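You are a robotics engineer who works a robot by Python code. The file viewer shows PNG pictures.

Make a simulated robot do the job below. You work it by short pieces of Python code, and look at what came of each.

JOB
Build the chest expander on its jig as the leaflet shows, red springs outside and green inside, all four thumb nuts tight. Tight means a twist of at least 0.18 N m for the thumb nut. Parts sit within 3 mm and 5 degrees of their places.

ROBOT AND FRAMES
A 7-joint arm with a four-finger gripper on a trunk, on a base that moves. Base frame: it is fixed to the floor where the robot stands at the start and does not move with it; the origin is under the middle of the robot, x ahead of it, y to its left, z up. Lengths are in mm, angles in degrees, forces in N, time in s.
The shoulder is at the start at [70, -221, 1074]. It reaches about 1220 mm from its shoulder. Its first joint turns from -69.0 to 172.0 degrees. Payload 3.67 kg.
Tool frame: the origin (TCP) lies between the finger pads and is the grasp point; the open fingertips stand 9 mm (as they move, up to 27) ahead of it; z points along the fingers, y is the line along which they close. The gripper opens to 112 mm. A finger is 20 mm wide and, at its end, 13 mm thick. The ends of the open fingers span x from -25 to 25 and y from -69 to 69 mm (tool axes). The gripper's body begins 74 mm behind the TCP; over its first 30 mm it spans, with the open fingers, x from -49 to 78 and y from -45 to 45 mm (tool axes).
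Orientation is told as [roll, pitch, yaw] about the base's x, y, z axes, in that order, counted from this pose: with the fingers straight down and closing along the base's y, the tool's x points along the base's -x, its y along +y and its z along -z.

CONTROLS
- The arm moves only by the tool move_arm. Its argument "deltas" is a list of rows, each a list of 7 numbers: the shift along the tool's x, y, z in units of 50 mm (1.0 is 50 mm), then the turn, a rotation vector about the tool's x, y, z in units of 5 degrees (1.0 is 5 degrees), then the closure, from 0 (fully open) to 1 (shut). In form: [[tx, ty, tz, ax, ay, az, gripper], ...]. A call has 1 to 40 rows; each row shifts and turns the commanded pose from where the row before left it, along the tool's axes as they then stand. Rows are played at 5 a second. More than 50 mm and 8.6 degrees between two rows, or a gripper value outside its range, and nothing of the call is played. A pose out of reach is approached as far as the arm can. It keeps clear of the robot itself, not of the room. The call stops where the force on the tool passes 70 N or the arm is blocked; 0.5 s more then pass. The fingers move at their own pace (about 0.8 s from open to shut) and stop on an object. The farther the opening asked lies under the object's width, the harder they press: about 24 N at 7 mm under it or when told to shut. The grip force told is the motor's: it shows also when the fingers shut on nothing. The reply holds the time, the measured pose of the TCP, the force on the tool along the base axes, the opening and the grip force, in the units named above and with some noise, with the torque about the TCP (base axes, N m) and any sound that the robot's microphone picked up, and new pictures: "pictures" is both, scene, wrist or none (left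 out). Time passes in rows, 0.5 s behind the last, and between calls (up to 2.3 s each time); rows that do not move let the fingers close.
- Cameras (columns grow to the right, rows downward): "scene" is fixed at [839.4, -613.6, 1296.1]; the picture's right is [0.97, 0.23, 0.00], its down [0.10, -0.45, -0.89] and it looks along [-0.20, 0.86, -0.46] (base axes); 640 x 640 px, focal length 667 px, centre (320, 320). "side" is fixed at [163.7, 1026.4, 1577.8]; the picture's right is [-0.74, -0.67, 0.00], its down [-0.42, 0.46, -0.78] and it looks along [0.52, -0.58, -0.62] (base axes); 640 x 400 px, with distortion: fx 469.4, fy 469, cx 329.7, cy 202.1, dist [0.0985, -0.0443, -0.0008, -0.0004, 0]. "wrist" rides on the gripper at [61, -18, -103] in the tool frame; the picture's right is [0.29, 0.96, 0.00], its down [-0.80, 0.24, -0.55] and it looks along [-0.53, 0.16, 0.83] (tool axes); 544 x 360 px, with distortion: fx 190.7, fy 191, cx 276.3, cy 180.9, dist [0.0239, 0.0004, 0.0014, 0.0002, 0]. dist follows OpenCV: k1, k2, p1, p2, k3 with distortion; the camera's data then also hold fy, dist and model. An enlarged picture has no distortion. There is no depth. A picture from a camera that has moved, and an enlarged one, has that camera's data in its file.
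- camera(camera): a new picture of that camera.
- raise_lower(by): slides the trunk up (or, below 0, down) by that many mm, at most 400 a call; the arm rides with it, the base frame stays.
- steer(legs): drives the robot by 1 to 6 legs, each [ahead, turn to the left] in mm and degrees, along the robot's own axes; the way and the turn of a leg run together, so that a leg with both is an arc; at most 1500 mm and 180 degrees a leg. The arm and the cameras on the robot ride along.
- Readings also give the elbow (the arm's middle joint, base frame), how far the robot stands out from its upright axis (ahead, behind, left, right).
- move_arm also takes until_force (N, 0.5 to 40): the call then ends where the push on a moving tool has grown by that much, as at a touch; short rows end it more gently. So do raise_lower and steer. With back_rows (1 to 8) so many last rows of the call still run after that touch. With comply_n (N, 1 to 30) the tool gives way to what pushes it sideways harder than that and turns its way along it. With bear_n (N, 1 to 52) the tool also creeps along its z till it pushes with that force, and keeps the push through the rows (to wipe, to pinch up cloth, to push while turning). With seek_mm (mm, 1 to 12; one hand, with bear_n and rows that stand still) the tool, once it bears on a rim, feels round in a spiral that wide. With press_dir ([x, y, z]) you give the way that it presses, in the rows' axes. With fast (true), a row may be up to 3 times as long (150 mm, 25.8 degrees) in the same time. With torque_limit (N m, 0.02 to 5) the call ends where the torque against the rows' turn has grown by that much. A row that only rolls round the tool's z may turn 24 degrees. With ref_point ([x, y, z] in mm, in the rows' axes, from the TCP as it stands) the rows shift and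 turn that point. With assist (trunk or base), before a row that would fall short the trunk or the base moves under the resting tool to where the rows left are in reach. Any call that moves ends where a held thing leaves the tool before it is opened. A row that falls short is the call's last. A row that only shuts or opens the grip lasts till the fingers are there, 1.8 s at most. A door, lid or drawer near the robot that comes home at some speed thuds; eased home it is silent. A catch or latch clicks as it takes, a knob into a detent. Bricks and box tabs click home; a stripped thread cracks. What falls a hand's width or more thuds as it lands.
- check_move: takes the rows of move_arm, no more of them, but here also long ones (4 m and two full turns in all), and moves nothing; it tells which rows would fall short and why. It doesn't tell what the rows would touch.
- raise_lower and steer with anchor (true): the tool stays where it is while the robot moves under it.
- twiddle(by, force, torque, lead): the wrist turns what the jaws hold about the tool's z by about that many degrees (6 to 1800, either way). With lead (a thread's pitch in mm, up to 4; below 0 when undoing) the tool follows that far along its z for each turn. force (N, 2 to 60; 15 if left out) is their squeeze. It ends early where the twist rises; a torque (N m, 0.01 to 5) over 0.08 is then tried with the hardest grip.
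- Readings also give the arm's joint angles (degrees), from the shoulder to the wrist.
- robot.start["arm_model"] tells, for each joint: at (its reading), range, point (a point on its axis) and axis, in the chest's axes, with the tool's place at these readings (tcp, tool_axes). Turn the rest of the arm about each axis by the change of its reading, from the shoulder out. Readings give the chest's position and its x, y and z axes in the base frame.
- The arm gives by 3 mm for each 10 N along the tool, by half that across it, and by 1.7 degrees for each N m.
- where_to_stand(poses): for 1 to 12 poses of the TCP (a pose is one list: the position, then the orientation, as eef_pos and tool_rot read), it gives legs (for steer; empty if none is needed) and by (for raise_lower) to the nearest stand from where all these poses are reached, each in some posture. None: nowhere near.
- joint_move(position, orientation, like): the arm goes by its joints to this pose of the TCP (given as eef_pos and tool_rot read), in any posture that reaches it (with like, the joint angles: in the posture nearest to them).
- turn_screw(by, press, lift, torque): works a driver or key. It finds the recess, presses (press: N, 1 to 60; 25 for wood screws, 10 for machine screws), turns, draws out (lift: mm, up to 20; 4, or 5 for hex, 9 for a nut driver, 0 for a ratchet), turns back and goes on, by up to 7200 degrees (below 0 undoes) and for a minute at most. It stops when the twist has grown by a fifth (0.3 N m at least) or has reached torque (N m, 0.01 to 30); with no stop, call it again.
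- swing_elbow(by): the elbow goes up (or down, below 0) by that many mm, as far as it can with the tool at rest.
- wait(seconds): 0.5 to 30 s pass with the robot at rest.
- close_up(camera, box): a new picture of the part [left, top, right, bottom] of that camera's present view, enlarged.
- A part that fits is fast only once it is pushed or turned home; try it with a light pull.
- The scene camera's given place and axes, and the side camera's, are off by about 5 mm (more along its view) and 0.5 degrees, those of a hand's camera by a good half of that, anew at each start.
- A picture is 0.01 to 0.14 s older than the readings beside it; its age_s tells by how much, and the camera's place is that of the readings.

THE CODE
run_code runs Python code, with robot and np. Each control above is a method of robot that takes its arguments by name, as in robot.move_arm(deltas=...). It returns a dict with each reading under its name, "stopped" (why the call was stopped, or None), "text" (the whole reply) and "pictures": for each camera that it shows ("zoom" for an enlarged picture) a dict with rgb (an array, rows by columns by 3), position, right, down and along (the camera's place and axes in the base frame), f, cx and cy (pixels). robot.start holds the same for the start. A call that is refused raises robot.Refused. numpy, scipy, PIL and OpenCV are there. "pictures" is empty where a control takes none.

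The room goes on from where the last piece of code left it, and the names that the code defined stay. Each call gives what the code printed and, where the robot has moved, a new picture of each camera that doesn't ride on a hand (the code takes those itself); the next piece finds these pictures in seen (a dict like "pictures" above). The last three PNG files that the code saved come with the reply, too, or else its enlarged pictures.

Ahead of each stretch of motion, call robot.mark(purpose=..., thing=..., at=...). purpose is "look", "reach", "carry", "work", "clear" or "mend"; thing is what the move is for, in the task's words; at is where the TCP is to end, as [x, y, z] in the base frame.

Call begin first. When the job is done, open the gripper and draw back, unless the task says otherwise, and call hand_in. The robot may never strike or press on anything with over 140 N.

Request:
begin()

```text
The code runs in /workdir/runs/start0.
t: 0.0
eef_pos: [449.1, 297.7, 1076.3]
tool_rot: [0.0, -0.1, 0.0]
ft_force: [0.3, 0.8, 0.0]
moment: [0.0, 0.0, 0.01]
finger_gap: 112.1
grasp_force: 0.1
joint angles: [118.7, -0.9, 91.7, 103.0, 118.3, 84.9, -76.9]
elbow: [524.2, -176.8, 1323.5]
trunk travel left (down, up): [-522.0, 318.0]
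robot x, y, heading: [-1.7, 2.9, -0.1]
stands out: [614.0, 280.0, 376.0, 300.0]
chest position: [0.7, 0.8, 1073.5]
chest axes: [[1.0, 0.0, -0.0002], [0.0, 1.0, 0.0001], [0.0002, -0.0001, 1.0]]
at 0 s; pictures: scene, side
```

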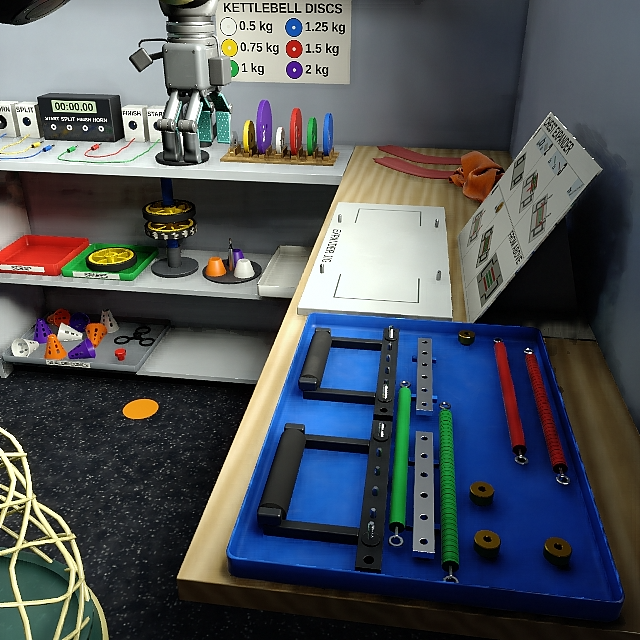

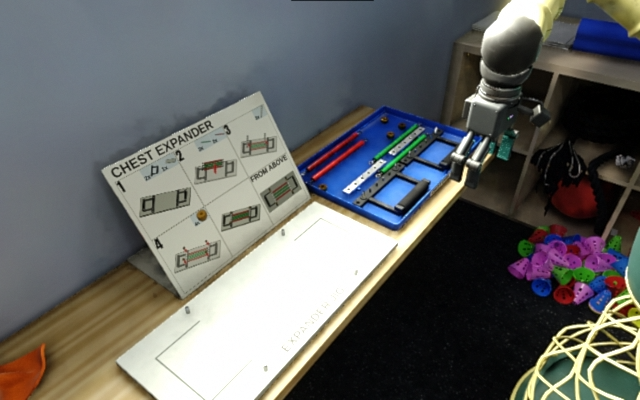

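```python
from PIL import Image
import cv2
def save(p,name):
    Image.fromarray(p['rgb']).save(name)
print(robot.start.keys())
print(robot.start['arm_model'])
r=robot.close_up(camera='side',box=[95,85,325,305]); save(r['pictures']['zoom'],'a.png')
print({k:(v if k!='rgb' else v.shape) for k,v in r['pictures']['zoom'].items()})
r=robot.close_up(camera='side',box=[110,140,210,230]); save(r['pictures']['zoom'],'b.png')
r=robot.close_up(camera='side',box=[170,110,260,200]); save(r['pictures']['zoom'],'c.png')
```

```text
dict_keys(['stopped', 'text', 't', 'eef_pos', 'tool_rot', 'ft_force', 'moment', 'finger_gap', 'grasp_force', 'joint angles', 'elbow', 'trunk travel left (down, up)', 'robot x, y, heading', 'stands out', 'chest position', 'chest axes', 'pictures', 'arm_model'])
{'at': [118.67, -0.87, 91.75, 102.99, 118.25, 84.9, -76.94], 'range': [[-66.0, 170.0], [-23.0, 147.0], [-147.0, 147.0], [2.0, 144.0], [-164.0, 164.0], [-115.0, 115.0], [-172.0, 172.0]], 'point': [[69.8, -136.1, 0.1], [69.8, -221.4, 0.1], [206.7, -219.0, 75.0], [524.9, -177.0, 250.4], [521.5, -19.2, 254.0], [448.3, 297.6, 225.0], [448.3, 297.6, 170.0]], 'axis': [[0.0, -1.0, 0.0001], [0.48, -0.0001, -0.8773], [0.8772, 0.0151, 0.4799], [-0.4794, -0.0304, 0.8771], [-0.2243, 0.9705, -0.0889], [-0.9743, -0.2253, -0.0006], [0.0006, 0.0001, -1.0]], 'slides': [False, False, False, False, False, False, False], 'tcp': [448.4, 297.6, 3.5], 'tool_axes': [[-1.0, 0.0008, -0.0006], [0.0008, 1.0, 0.0001], [0.0006, 0.0001, -1.0]]}
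{'position': array([ 163.7, 1026.4, 1577.8]), 'right': array([-0.7426, -0.6697,  0.    ]), 'down': array([-0.4177,  0.4632, -0.7816]), 'along': array([ 0.5235, -0.5805, -0.6237]), 'f': 850.5, 'cx': 532.2, 'cy': 210.9, 'age_s': 0.023, 'rgb': (397, 640, 3)}
at 0 s; pictures: a.png, b.png, c.png
```

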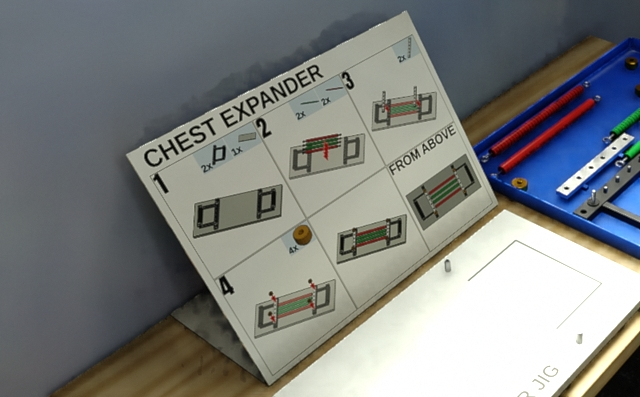

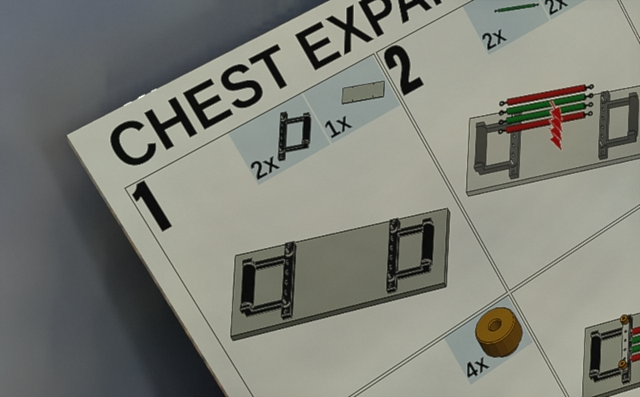

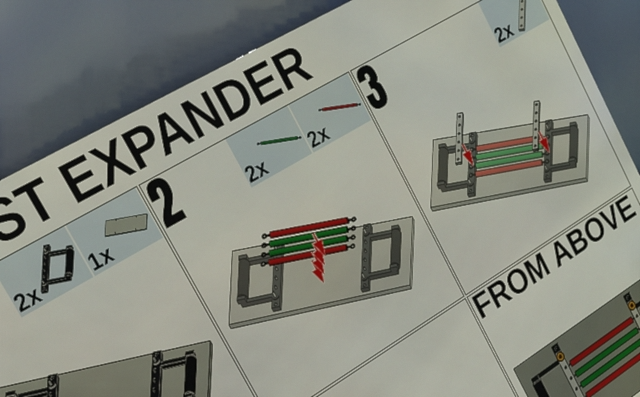

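```python
def zoom(cam,box,name=None):
    r=robot.close_up(camera=cam,box=[float(b) for b in box]); p=r['pictures']['zoom']
    if name: save(p,name)
    return p
def big(p,name,s=2):
    Image.fromarray(cv2.resize(p['rgb'],None,fx=s,fy=s,interpolation=cv2.INTER_CUBIC)).save(name)
big(zoom('side',[255,170,310,215]),'a.png')
big(zoom('side',[165,230,230,280]),'b.png')
big(zoom('side',[212,195,270,235]),'c.png')
```

```text
at 0 s; pictures: a.png, b.png, c.png
```

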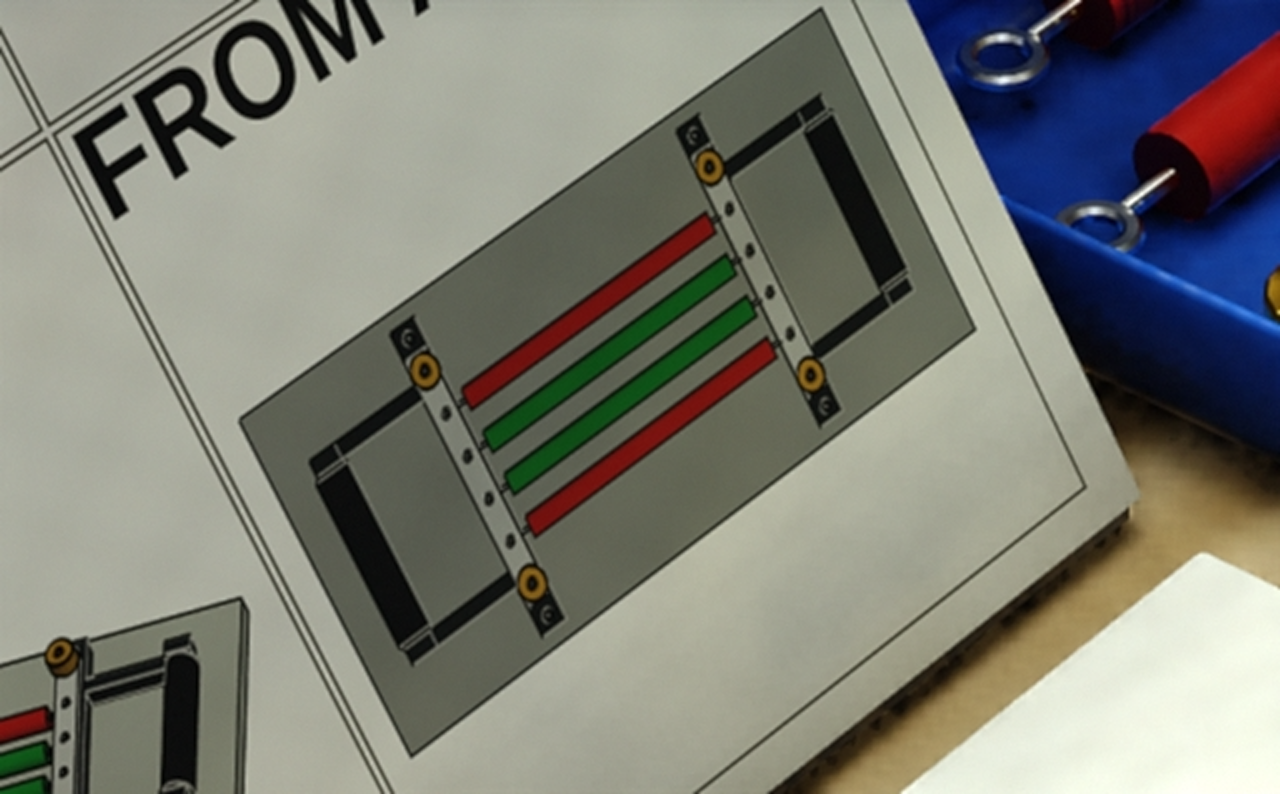

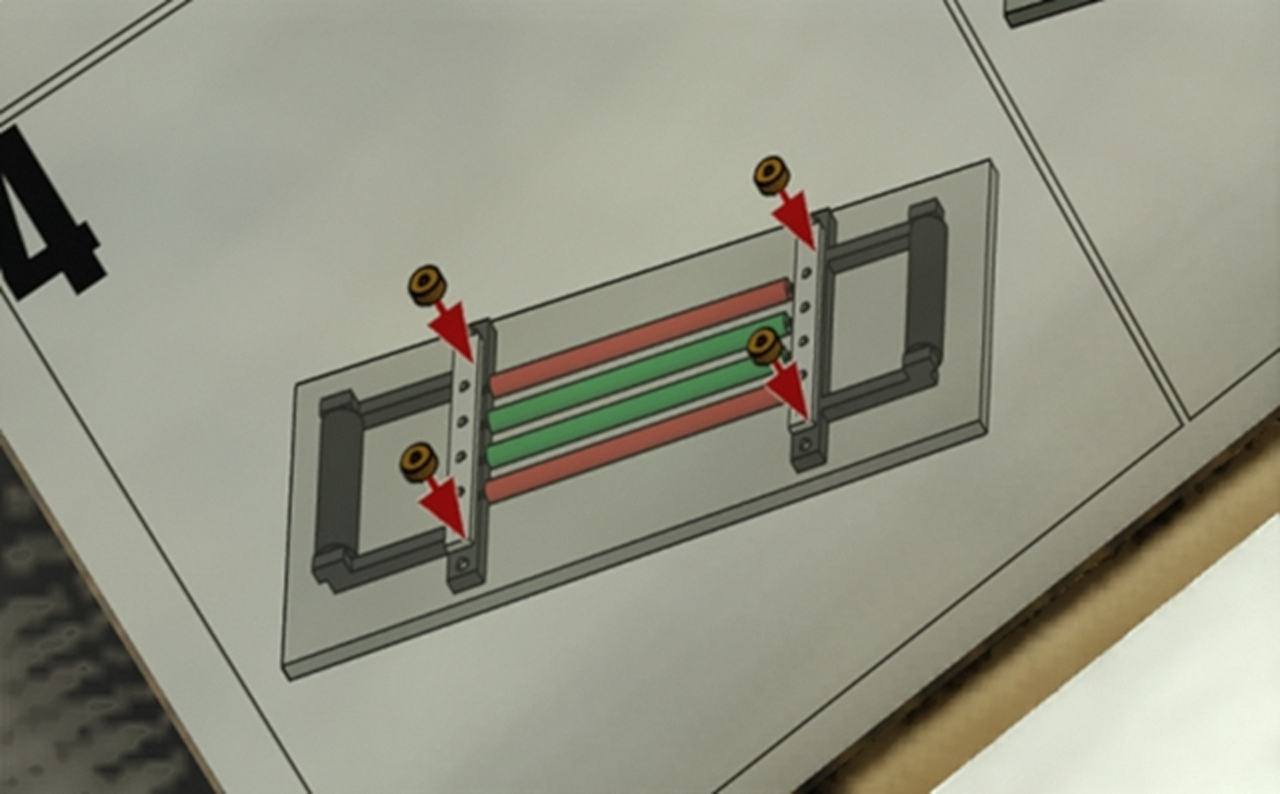

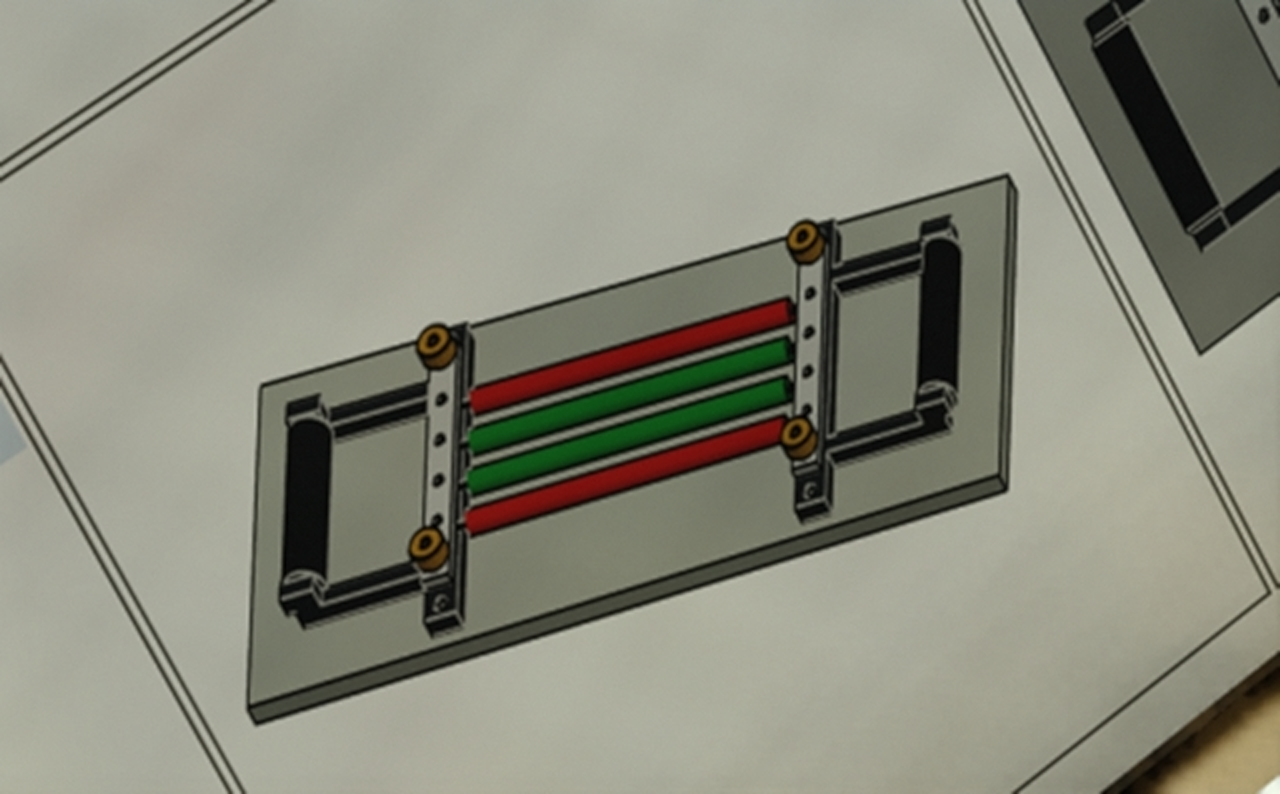

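```python
big(zoom('scene',[280,305,460,445]),'a.png')
big(zoom('scene',[245,400,475,600]),'b.png')
big(zoom('scene',[400,310,630,590]),'c.png')
```

```text
at 0 s; pictures: a.png, b.png, c.png
```

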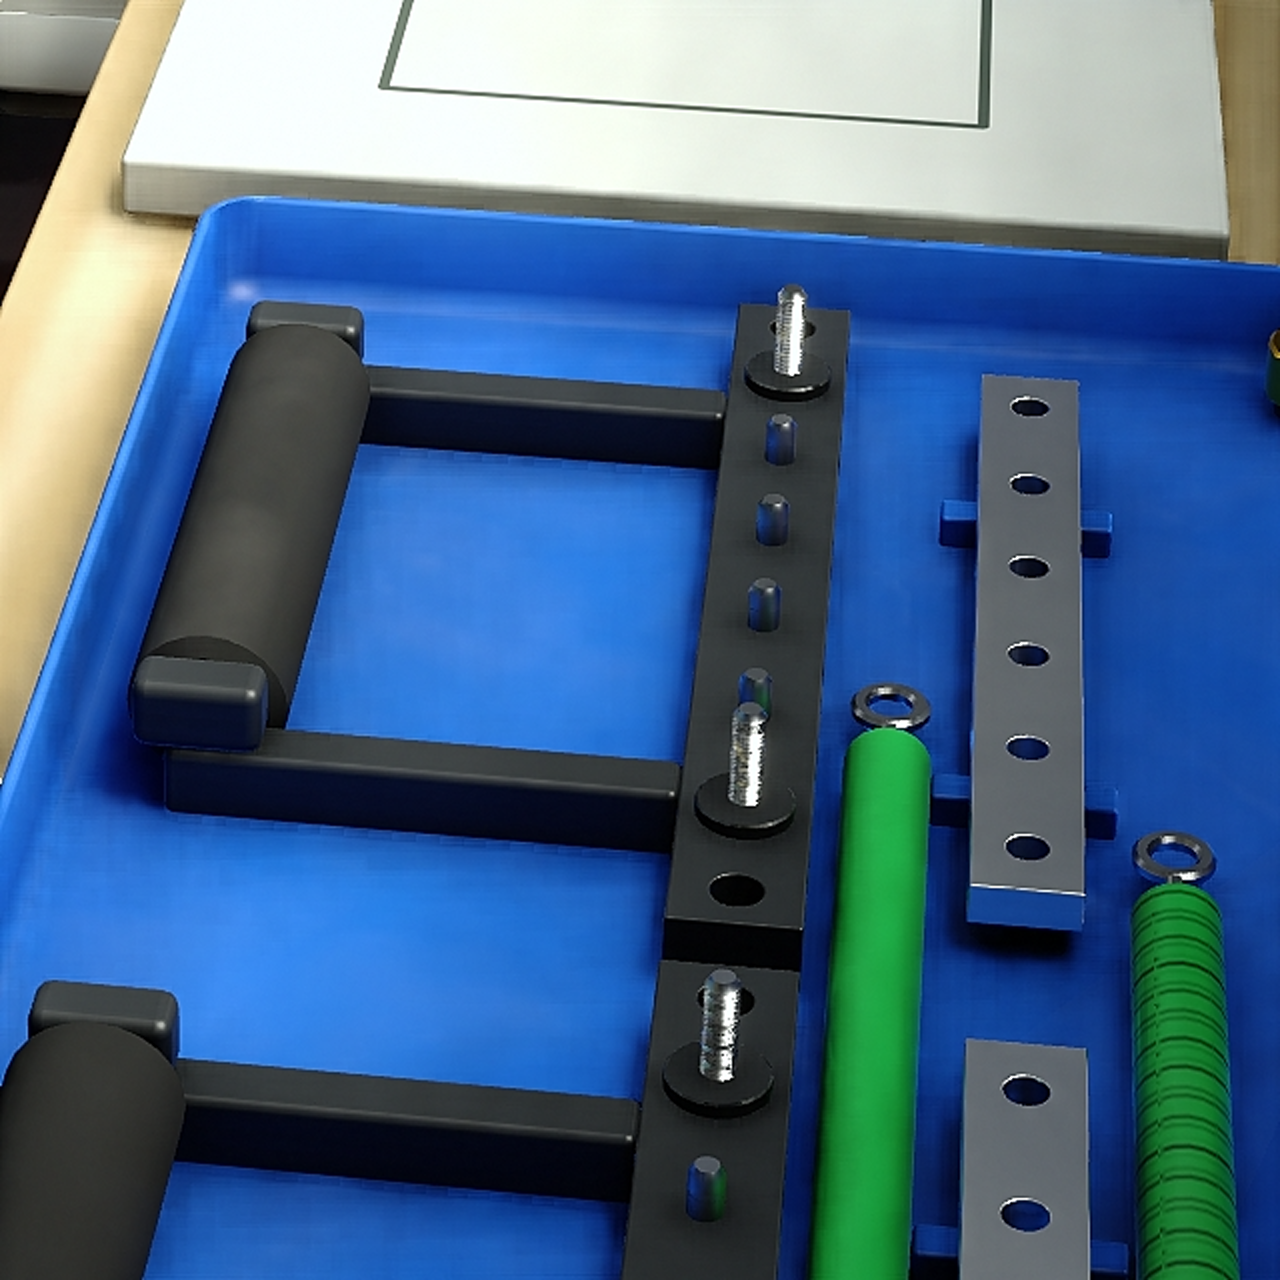

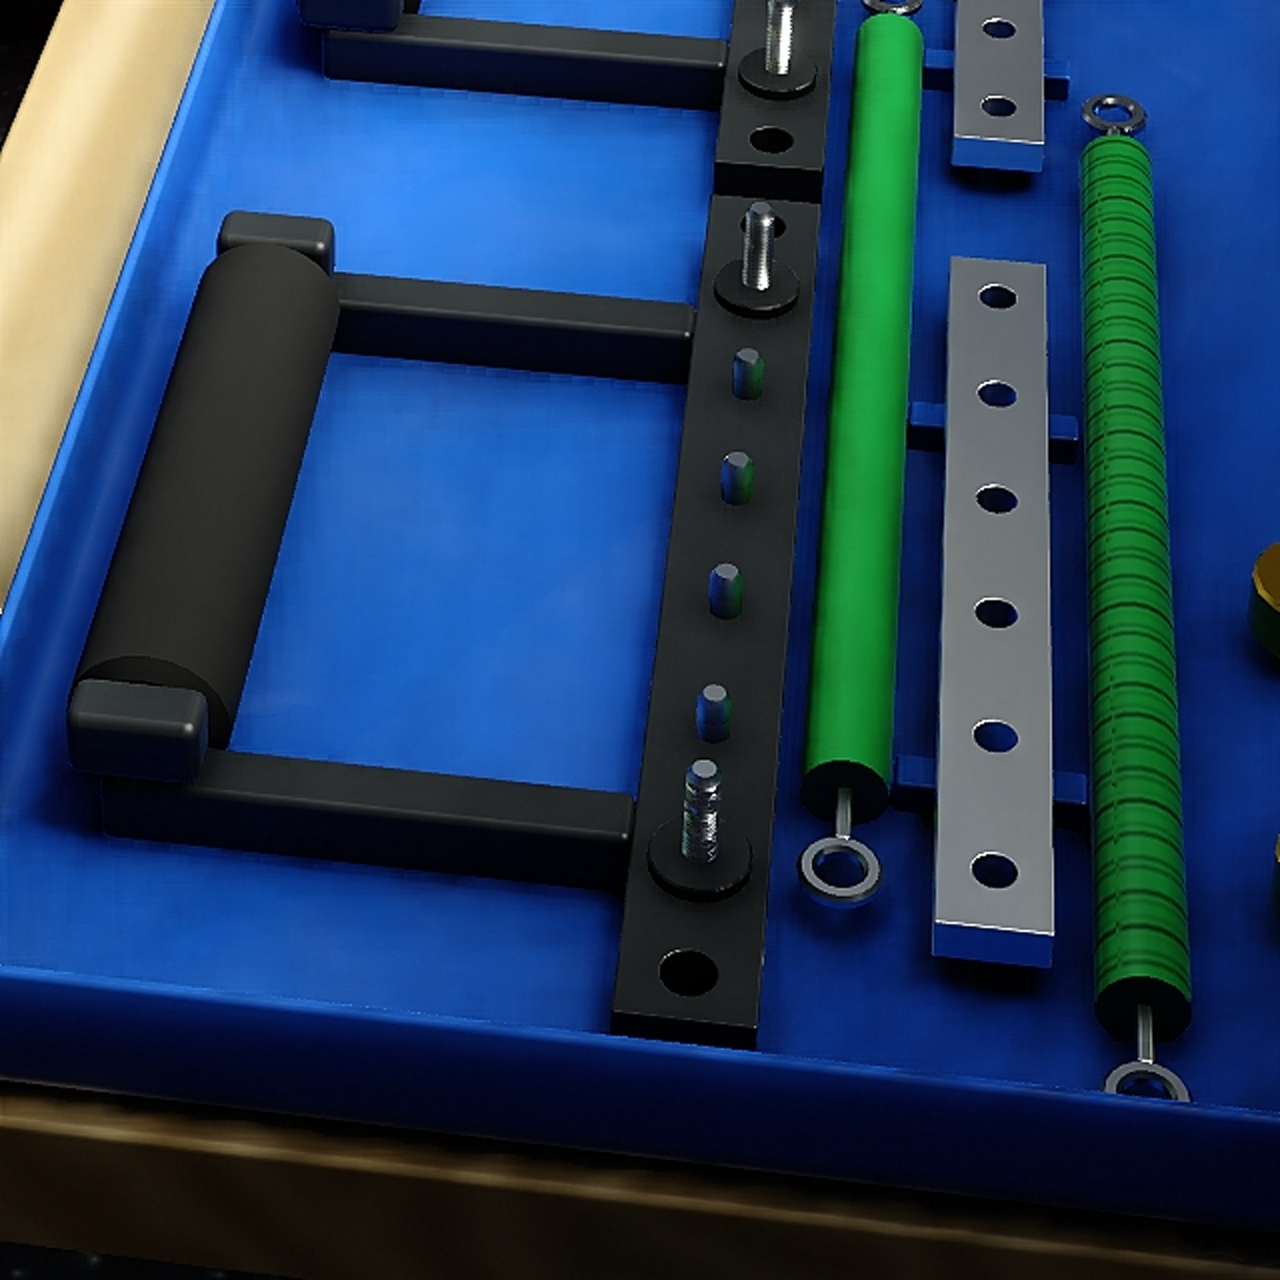

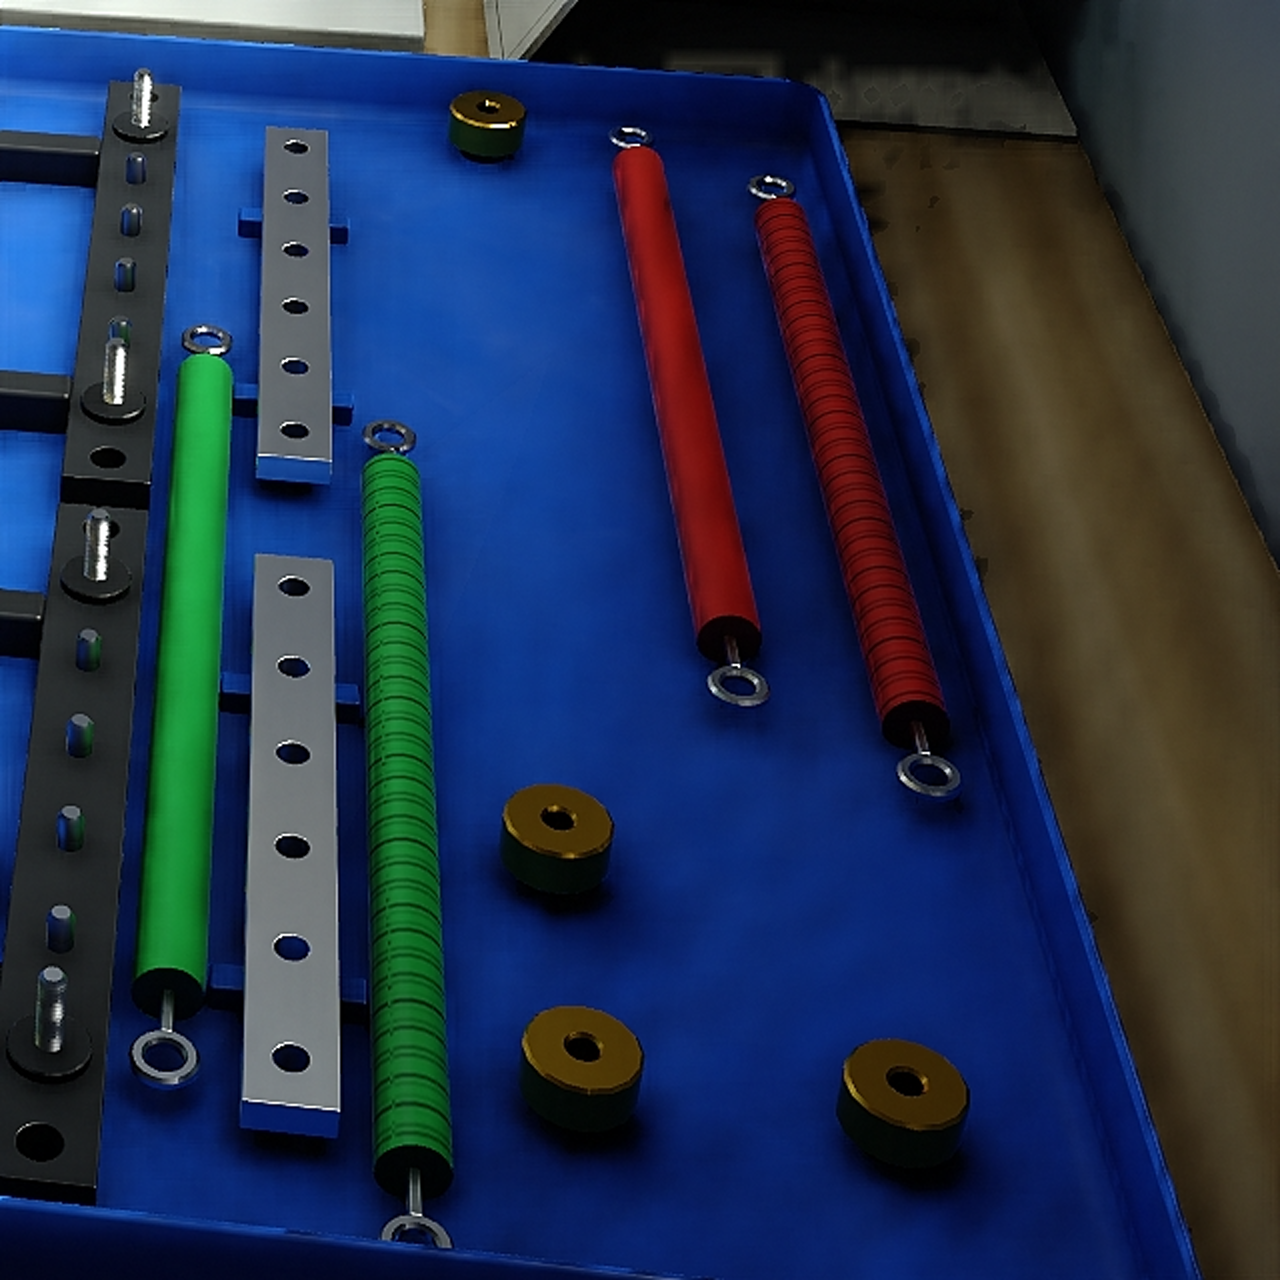

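```python
big(zoom('scene',[290,180,465,335]),'a.png')
big(zoom('side',[300,100,480,235]),'b.png')
r=robot.camera(camera='wrist'); big(r['pictures']['wrist'],'c.png')
print({k:(v if k!='rgb' else v.shape) for k,v in r['pictures']['wrist'].items()})
for c in ['scene','side']:
    print({k:(v if k!='rgb' else v.shape) for k,v in robot.start['pictures'][c].items()})
```

```text
{'position': array([ 388.9,  278.4, 1179.5]), 'right': array([-0.2876,  0.9577,  0.001 ]), 'down': array([0.7973, 0.2389, 0.5544]), 'along': array([ 0.5307,  0.1602, -0.8322]), 'f': 190.7, 'cx': 276.3, 'cy': 180.9, 'fy': 191.0, 'dist': array([0.0239, 0.0004, 0.0014, 0.0002, 0.    ]), 'model': 'radial', 'age_s': 0.037, 'rgb': (360, 544, 3)}
{'position': array([ 839.4, -613.6, 1296.1]), 'right': array([0.9737, 0.2279, 0.    ]), 'down': array([ 0.1047, -0.4472, -0.8883]), 'along': array([-0.2025,  0.8649, -0.4593]), 'f': 666.7, 'cx': 320.0, 'cy': 320.0, 'age_s': 0.036, 'rgb': (640, 640, 3)}
{'position': array([ 163.7, 1026.4, 1577.8]), 'right': array([-0.7426, -0.6697,  0.    ]), 'down': array([-0.4177,  0.4632, -0.7816]), 'along': array([ 0.5235, -0.5805, -0.6237]), 'f': 469.4, 'cx': 329.7, 'cy': 202.1, 'fy': 469.0, 'dist': array([ 0.0985, -0.0443, -0.0008, -0.0004,  0.    ]), 'model': 'radial', 'age_s': 0.023, 'rgb': (400, 640, 3)}
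at 0 s; pictures: a.png, b.png, c.png
```

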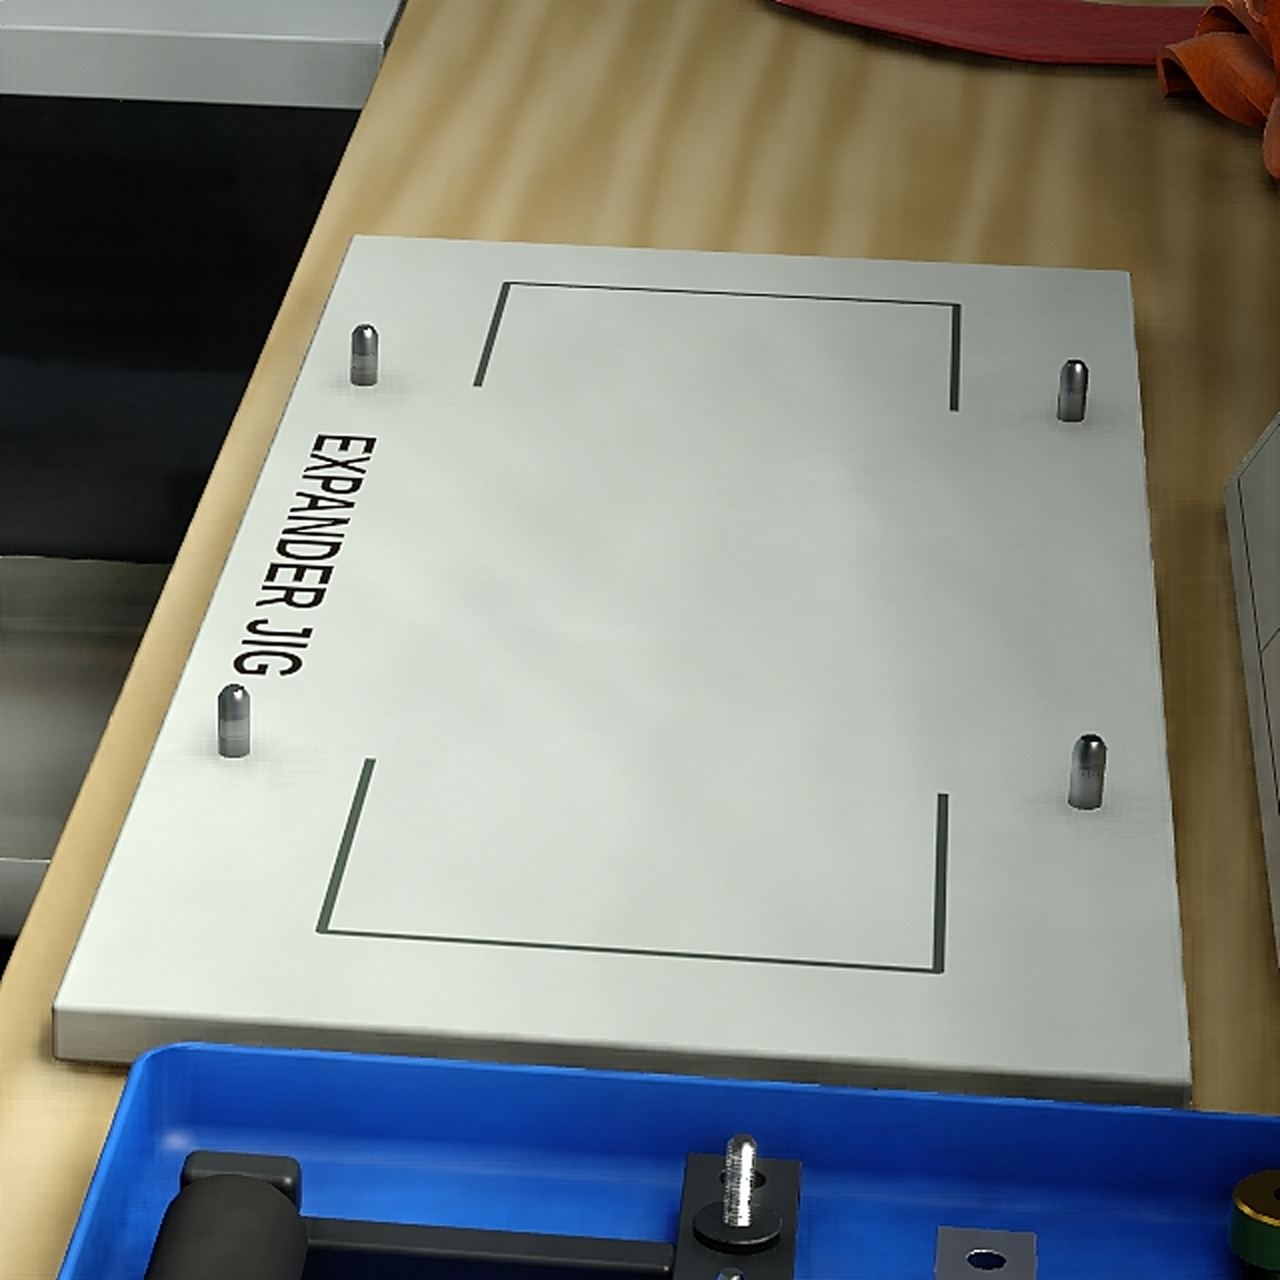

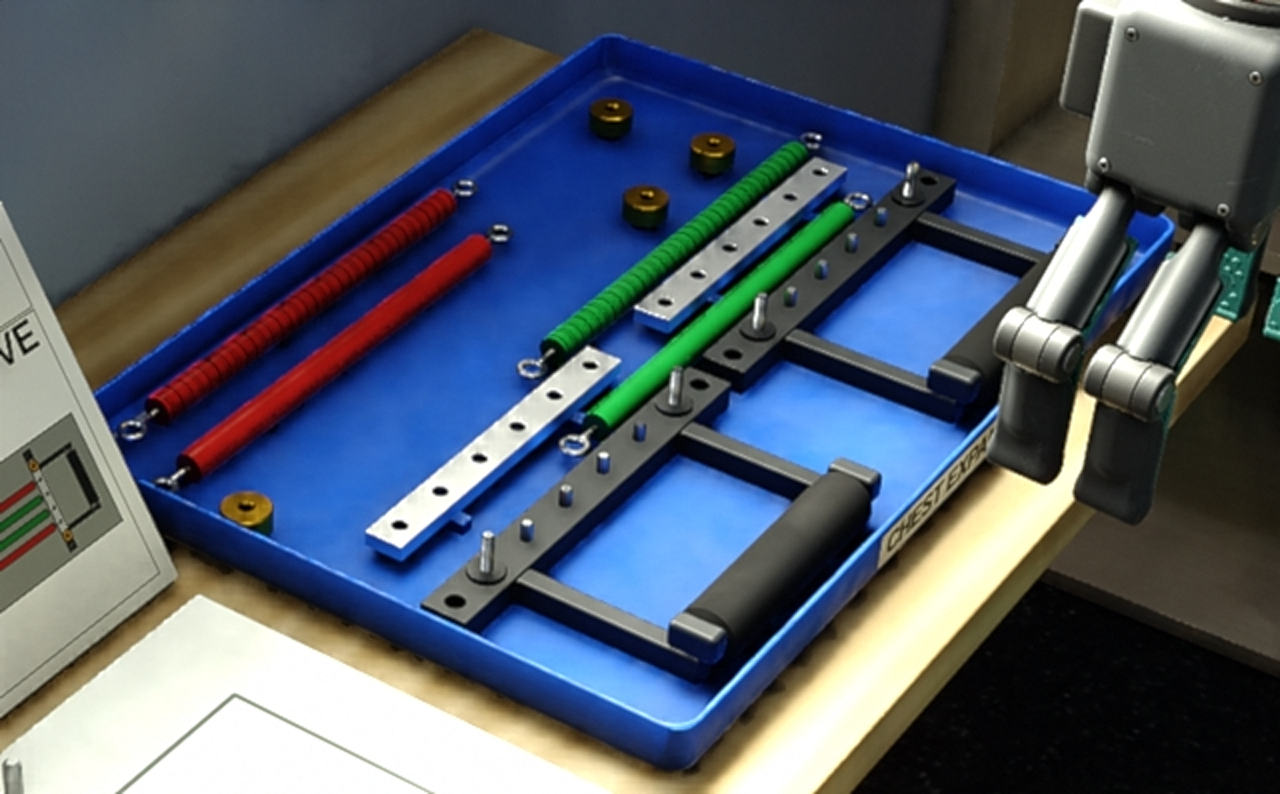

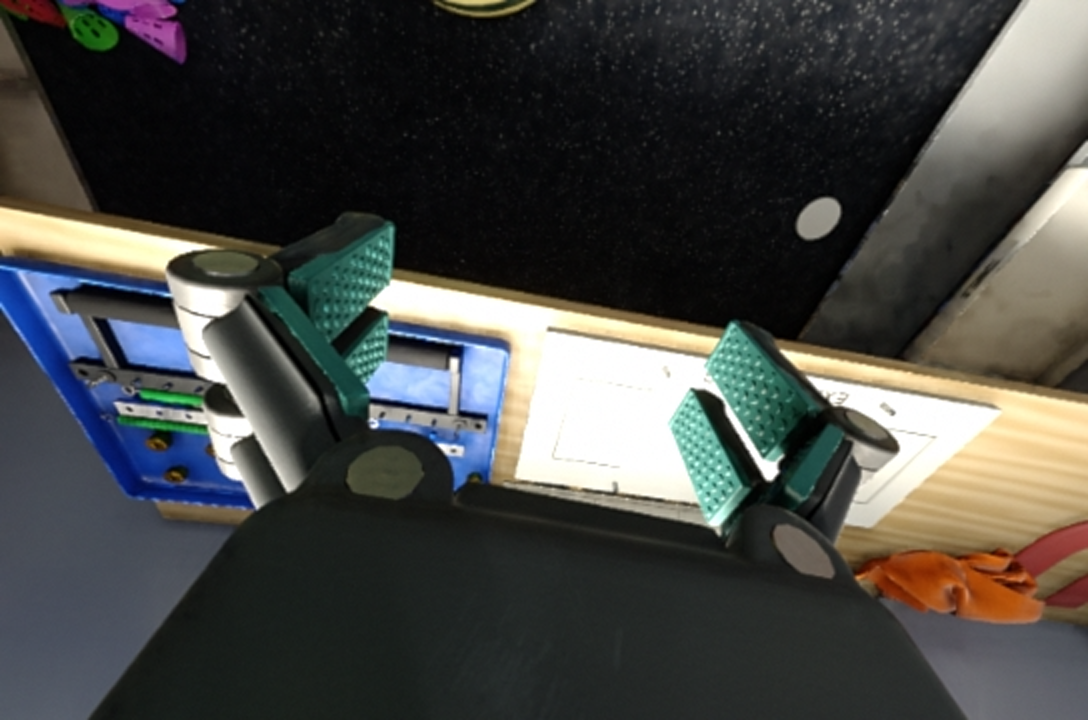

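```python
from scipy.spatial.transform import Rotation as Rot
from scipy.optimize import least_squares
np.set_printoptions(precision=2,suppress=True,linewidth=160)
def camR(p):
    M=np.array([p['right'],p['down'],p['along']],float).T
    u,s,vt=np.linalg.svd(M); return u@vt
def nrm(p,u,v):
    if 'dist' in p and p['dist'] is not None:
        K=np.array([[p['f'],0,p['cx']],[0,p.get('fy',p['f']),p['cy']],[0,0,1]])
        return cv2.undistortPoints(np.array([[[u,v]]],float),K,np.array(p['dist'],float))[0,0]
    return np.array([(u-p['cx'])/p['f'],(v-p['cy'])/p.get('fy',p['f'])])
def ray(p,u,v):
    n=nrm(p,u,v); d=camR(p)@np.array([n[0],n[1],1]); return np.array(p['position'],float),d/np.linalg.norm(d)
def proj(p,X):
    c=camR(p).T@(np.array(X,float)-p['position']); x,y=c[0]/c[2],c[1]/c[2]
    if 'dist' in p and p['dist'] is not None:
        k1,k2,p1,p2,k3=p['dist']; r2=x*x+y*y; k=1+k1*r2+k2*r2*r2+k3*r2**3
        x,y=x*k+2*p1*x*y+p2*(r2+2*x*x), y*k+p1*(r2+2*y*y)+2*p2*x*y
    return np.array([p['f']*x+p['cx'],p.get('fy',p['f'])*y+p['cy']])
def onz(p,u,v,z):
    o,d=ray(p,u,v); return o+d*(z-o[2])/d[2]
def tri(rays):
    A=np.zeros((3,3));b=np.zeros(3)
    for o,d in rays:
        M=np.eye(3)-np.outer(d,d);A+=M;b+=M@o
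    X=np.linalg.solve(A,b)
    return X,[round(float(np.linalg.norm(np.cross(X-o,d))),2) for o,d in rays]
S0=robot.start['pictures']['scene'];D0=robot.start['pictures']['side']
zj=zoom('scene',[290,180,465,335]); zt=zoom('side',[300,100,480,235])
za=zoom('scene',[280,305,460,445]); zb=zoom('scene',[245,400,475,600]); zc=zoom('scene',[400,310,630,590])
for n,(p,a,b) in {'H1 hole far':(za,(793,328),(455,601)),'H1 hole near':(za,(737,889),(699,384)),'H2 hole near':(zb,(688,972),(929,180)),'nut1':(zc,(488,106),(246,506)),'nut4':(zc,(906,1081),(611,108)),'nut3':(zc,(583,1046),(712,143)),'nut2':(zc,(558,817),(646,196))}.items():
    print(n,tri([ray(p,a[0]/2,a[1]/2),ray(zt,b[0]/2,b[1]/2)]))
zs=zoom('side',[110,195,410,400]);big(zs,'a.png')
zg=zoom('scene',[120,20,270,170]);big(zg,'b.png')
zg2=zoom('side',[420,80,580,190]);big(zg2,'c.png')
```

```text
H1 hole far (array([743.49, 273.09, 819.91]), [0.97, 0.97])
H1 hole near (array([761.88,  64.42, 821.21]), [0.79, 0.79])
H2 hole near (array([ 782.65, -175.99,  823.5 ]), [0.22, 0.22])
nut1 (array([854.62, 286.96, 823.35]), [1.72, 1.72])
nut4 (array([ 953.18, -121.05,  825.79]), [2.07, 2.07])
nut3 (array([ 888.85, -126.74,  825.82]), [1.66, 1.66])
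nut2 (array([882.49, -57.  , 825.35]), [1.48, 1.48])
at 0 s; pictures: a.png, b.png, c.png
```

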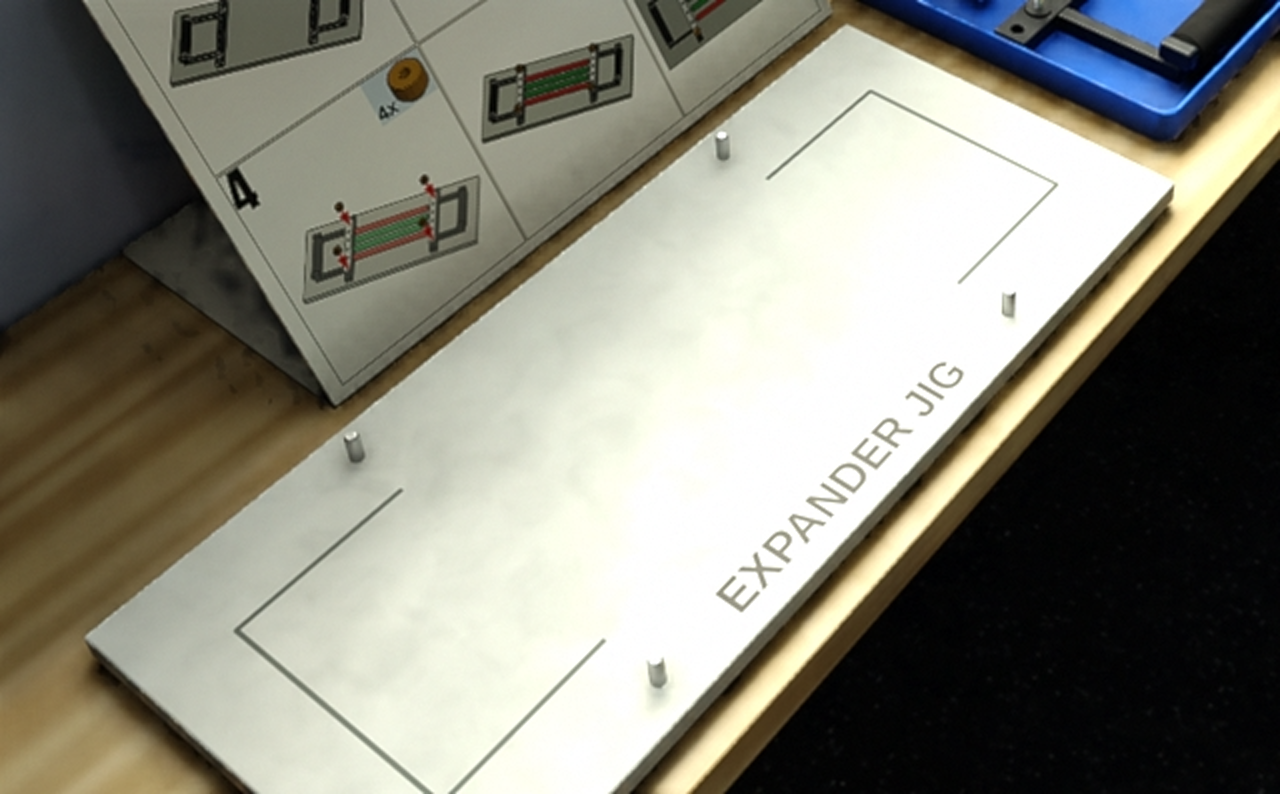

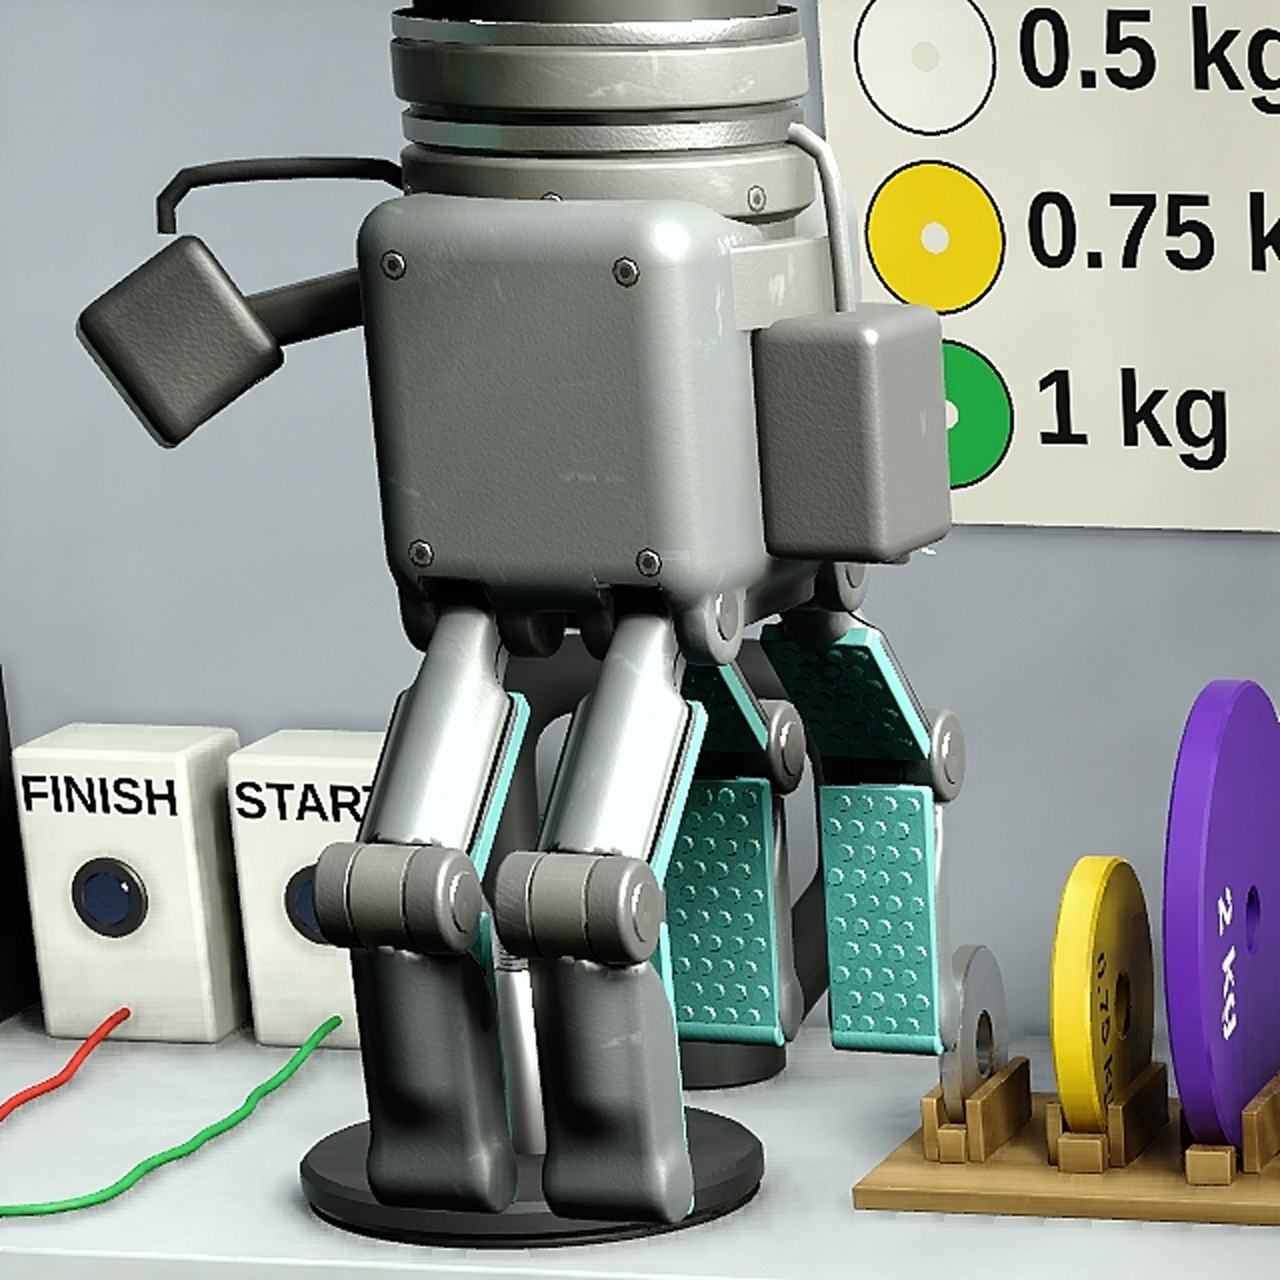

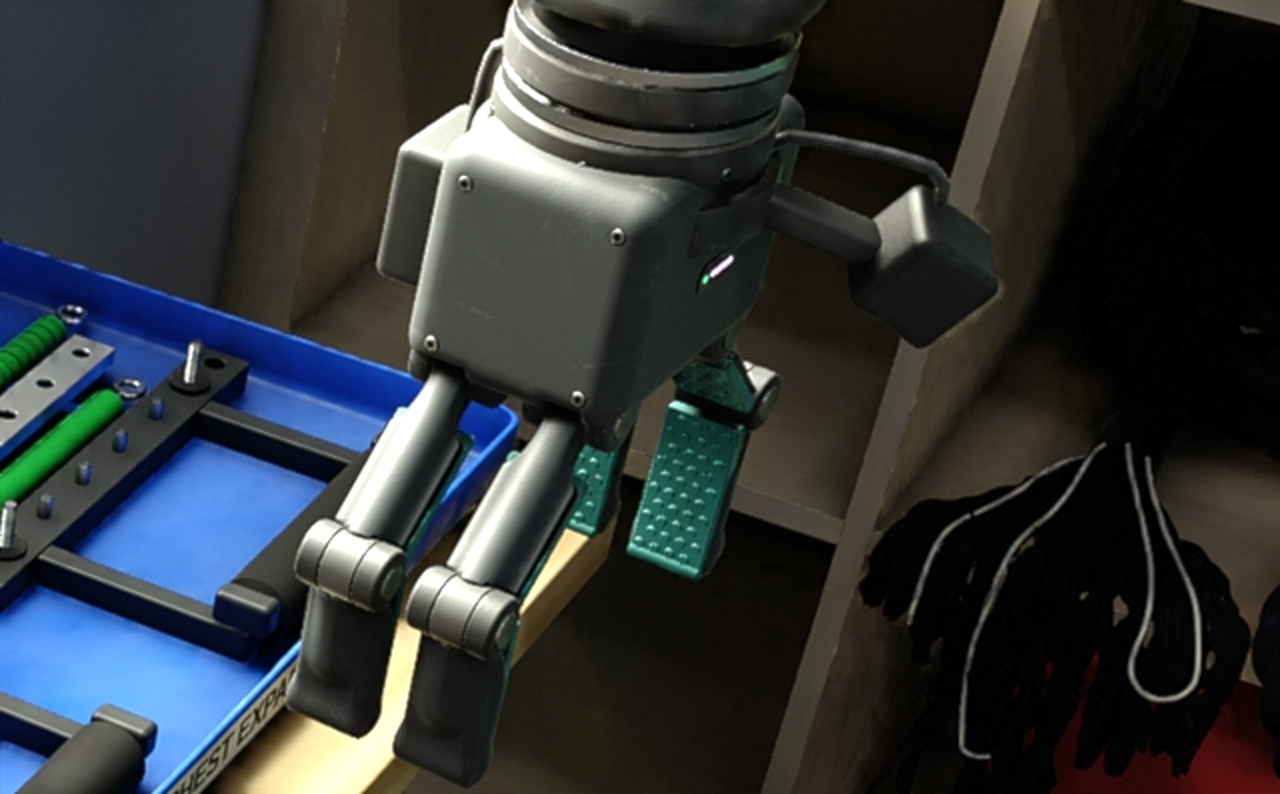

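```python
L={'pinRN base':((233,751),(1008,313)),'pinRF base':((1085,803),(723,156)),'pinLN base':((364,381),(657,682)),'pinLF base':((1071,417),(356,457)),
'pinRN top':((233,687),(1010,293)),'pinRF top':((1091,738),(722,135)),'pinLN top':((365,326),(655,660)),'pinLF top':((1076,362),(351,436)),
'oRN out':((322,931),(1056,185)),'oRF out':((938,971),(870,92)),'oRN in':((370,759),(959,283)),'oRF in':((943,794),(767,179)),'oLN in':((477,386),(605,640)),'oLF in':((954,410),(402,489)),'oLF out':((956,305),(237,631)),
'cRN':((54,1005),(1174,186)),'cRF':((1190,1082),(847,26)),'cLF':((1131,271),(85,638))}
J={}
for n,(a,b) in L.items():
    X,e=tri([ray(zj,a[0]/2,a[1]/2),ray(zs,b[0]/2,b[1]/2)]);J[n]=X;print(n,X,e)
for a,b in [('pinRN base','pinRF base'),('pinLN base','pinLF base'),('pinRN base','pinLN base'),('pinRF base','pinLF base'),('oRN out','oRF out')]:
    d=J[b]-J[a];print(a,b,np.linalg.norm(d),np.degrees(np.arctan2(d[1],d[0])))
print('leaflet', tri([ray(S0,602,168),ray(D0,261,91)]),tri([ray(S0,551,112),ray(D0,101,169)]),tri([ray(S0,469,323),ray(D0,311,201)]),tri([ray(S0,458,237),ray(D0,182,298)]))
# gripper features
for n,(a,b) in {'-y near tip':((0,0),(0,0))}.items(): pass
print(onz(S0,178,578,800),onz(S0,356,146,800))
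```

```text
pinRN base [589.61 469.49 817.95] [0.31, 0.31]
pinRF base [798.17 486.93 818.11] [1.45, 1.45]
pinLN base [564.56 751.46 817.4 ] [0.38, 0.38]
pinLF base [773.2  768.79 817.5 ] [1.28, 1.28]
pinRN top [589.15 469.78 834.76] [0.08, 0.08]
pinRF top [798.07 486.61 835.2 ] [1.26, 1.26]
pinLN top [564.58 750.91 834.61] [0.21, 0.21]
pinLF top [773.07 768.46 834.27] [0.97, 0.97]
oRN out [633.2  371.76 818.58] [0.42, 0.42]
oRF out [772.7  383.77 818.55] [1.05, 1.05]
oRN in [624.01 470.96 818.62] [0.41, 0.41]
oRF in [764.03 483.43 818.37] [1.16, 1.16]
oLN in [598.51 753.29 817.92] [0.41, 0.41]
oLF in [739.16 765.18 817.99] [1.01, 1.01]
oLF out [729.96 865.42 817.35] [0.88, 0.88]
cRN [582.05 323.82 816.84] [0.17, 0.17]
cRF [830.76 343.82 817.27] [0.97, 0.97]
cLF [780.49 914.92 816.46] [0.57, 0.57]
pinRN base pinRF base 209.28479135062074 4.780158699772014
pinLN base pinLF base 209.36109440043586 4.748536758267837
pinRN base pinLN base 283.0870644540543 95.07768552283102
pinRF base pinLF base 282.97124731795316 95.06235677229071
oRN out oRF out 140.017888717094 4.92218072929289
leaflet (array([1006.94,  340.98, 1067.08]), [1.79, 1.79]) (array([ 971.08,  764.78, 1066.85]), [2.97, 2.97]) (array([852.6 , 340.5 , 809.98]), [3.79, 3.79]) (array([821.72, 751.08, 806.08]), [2.56, 2.56])
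[ 611.23 -216.19  800.  ] [ 452.89 1554.19  800.  ]
at 0 s; pictures: none, as the robot has not moved
```

```python
z1=zoom('scene',[365,370,465,470]);big(z1,'a.png')
z2=zoom('side',[335,145,415,195]);big(z2,'b.png')
z3=zoom('side',[370,112,450,162]);big(z3,'c.png')
print(z1['f'],z2['f'],z3['f'])
```

```text
4266.9 3725.0 3730.9
at 0 s; pictures: a.png, b.png, c.png
```

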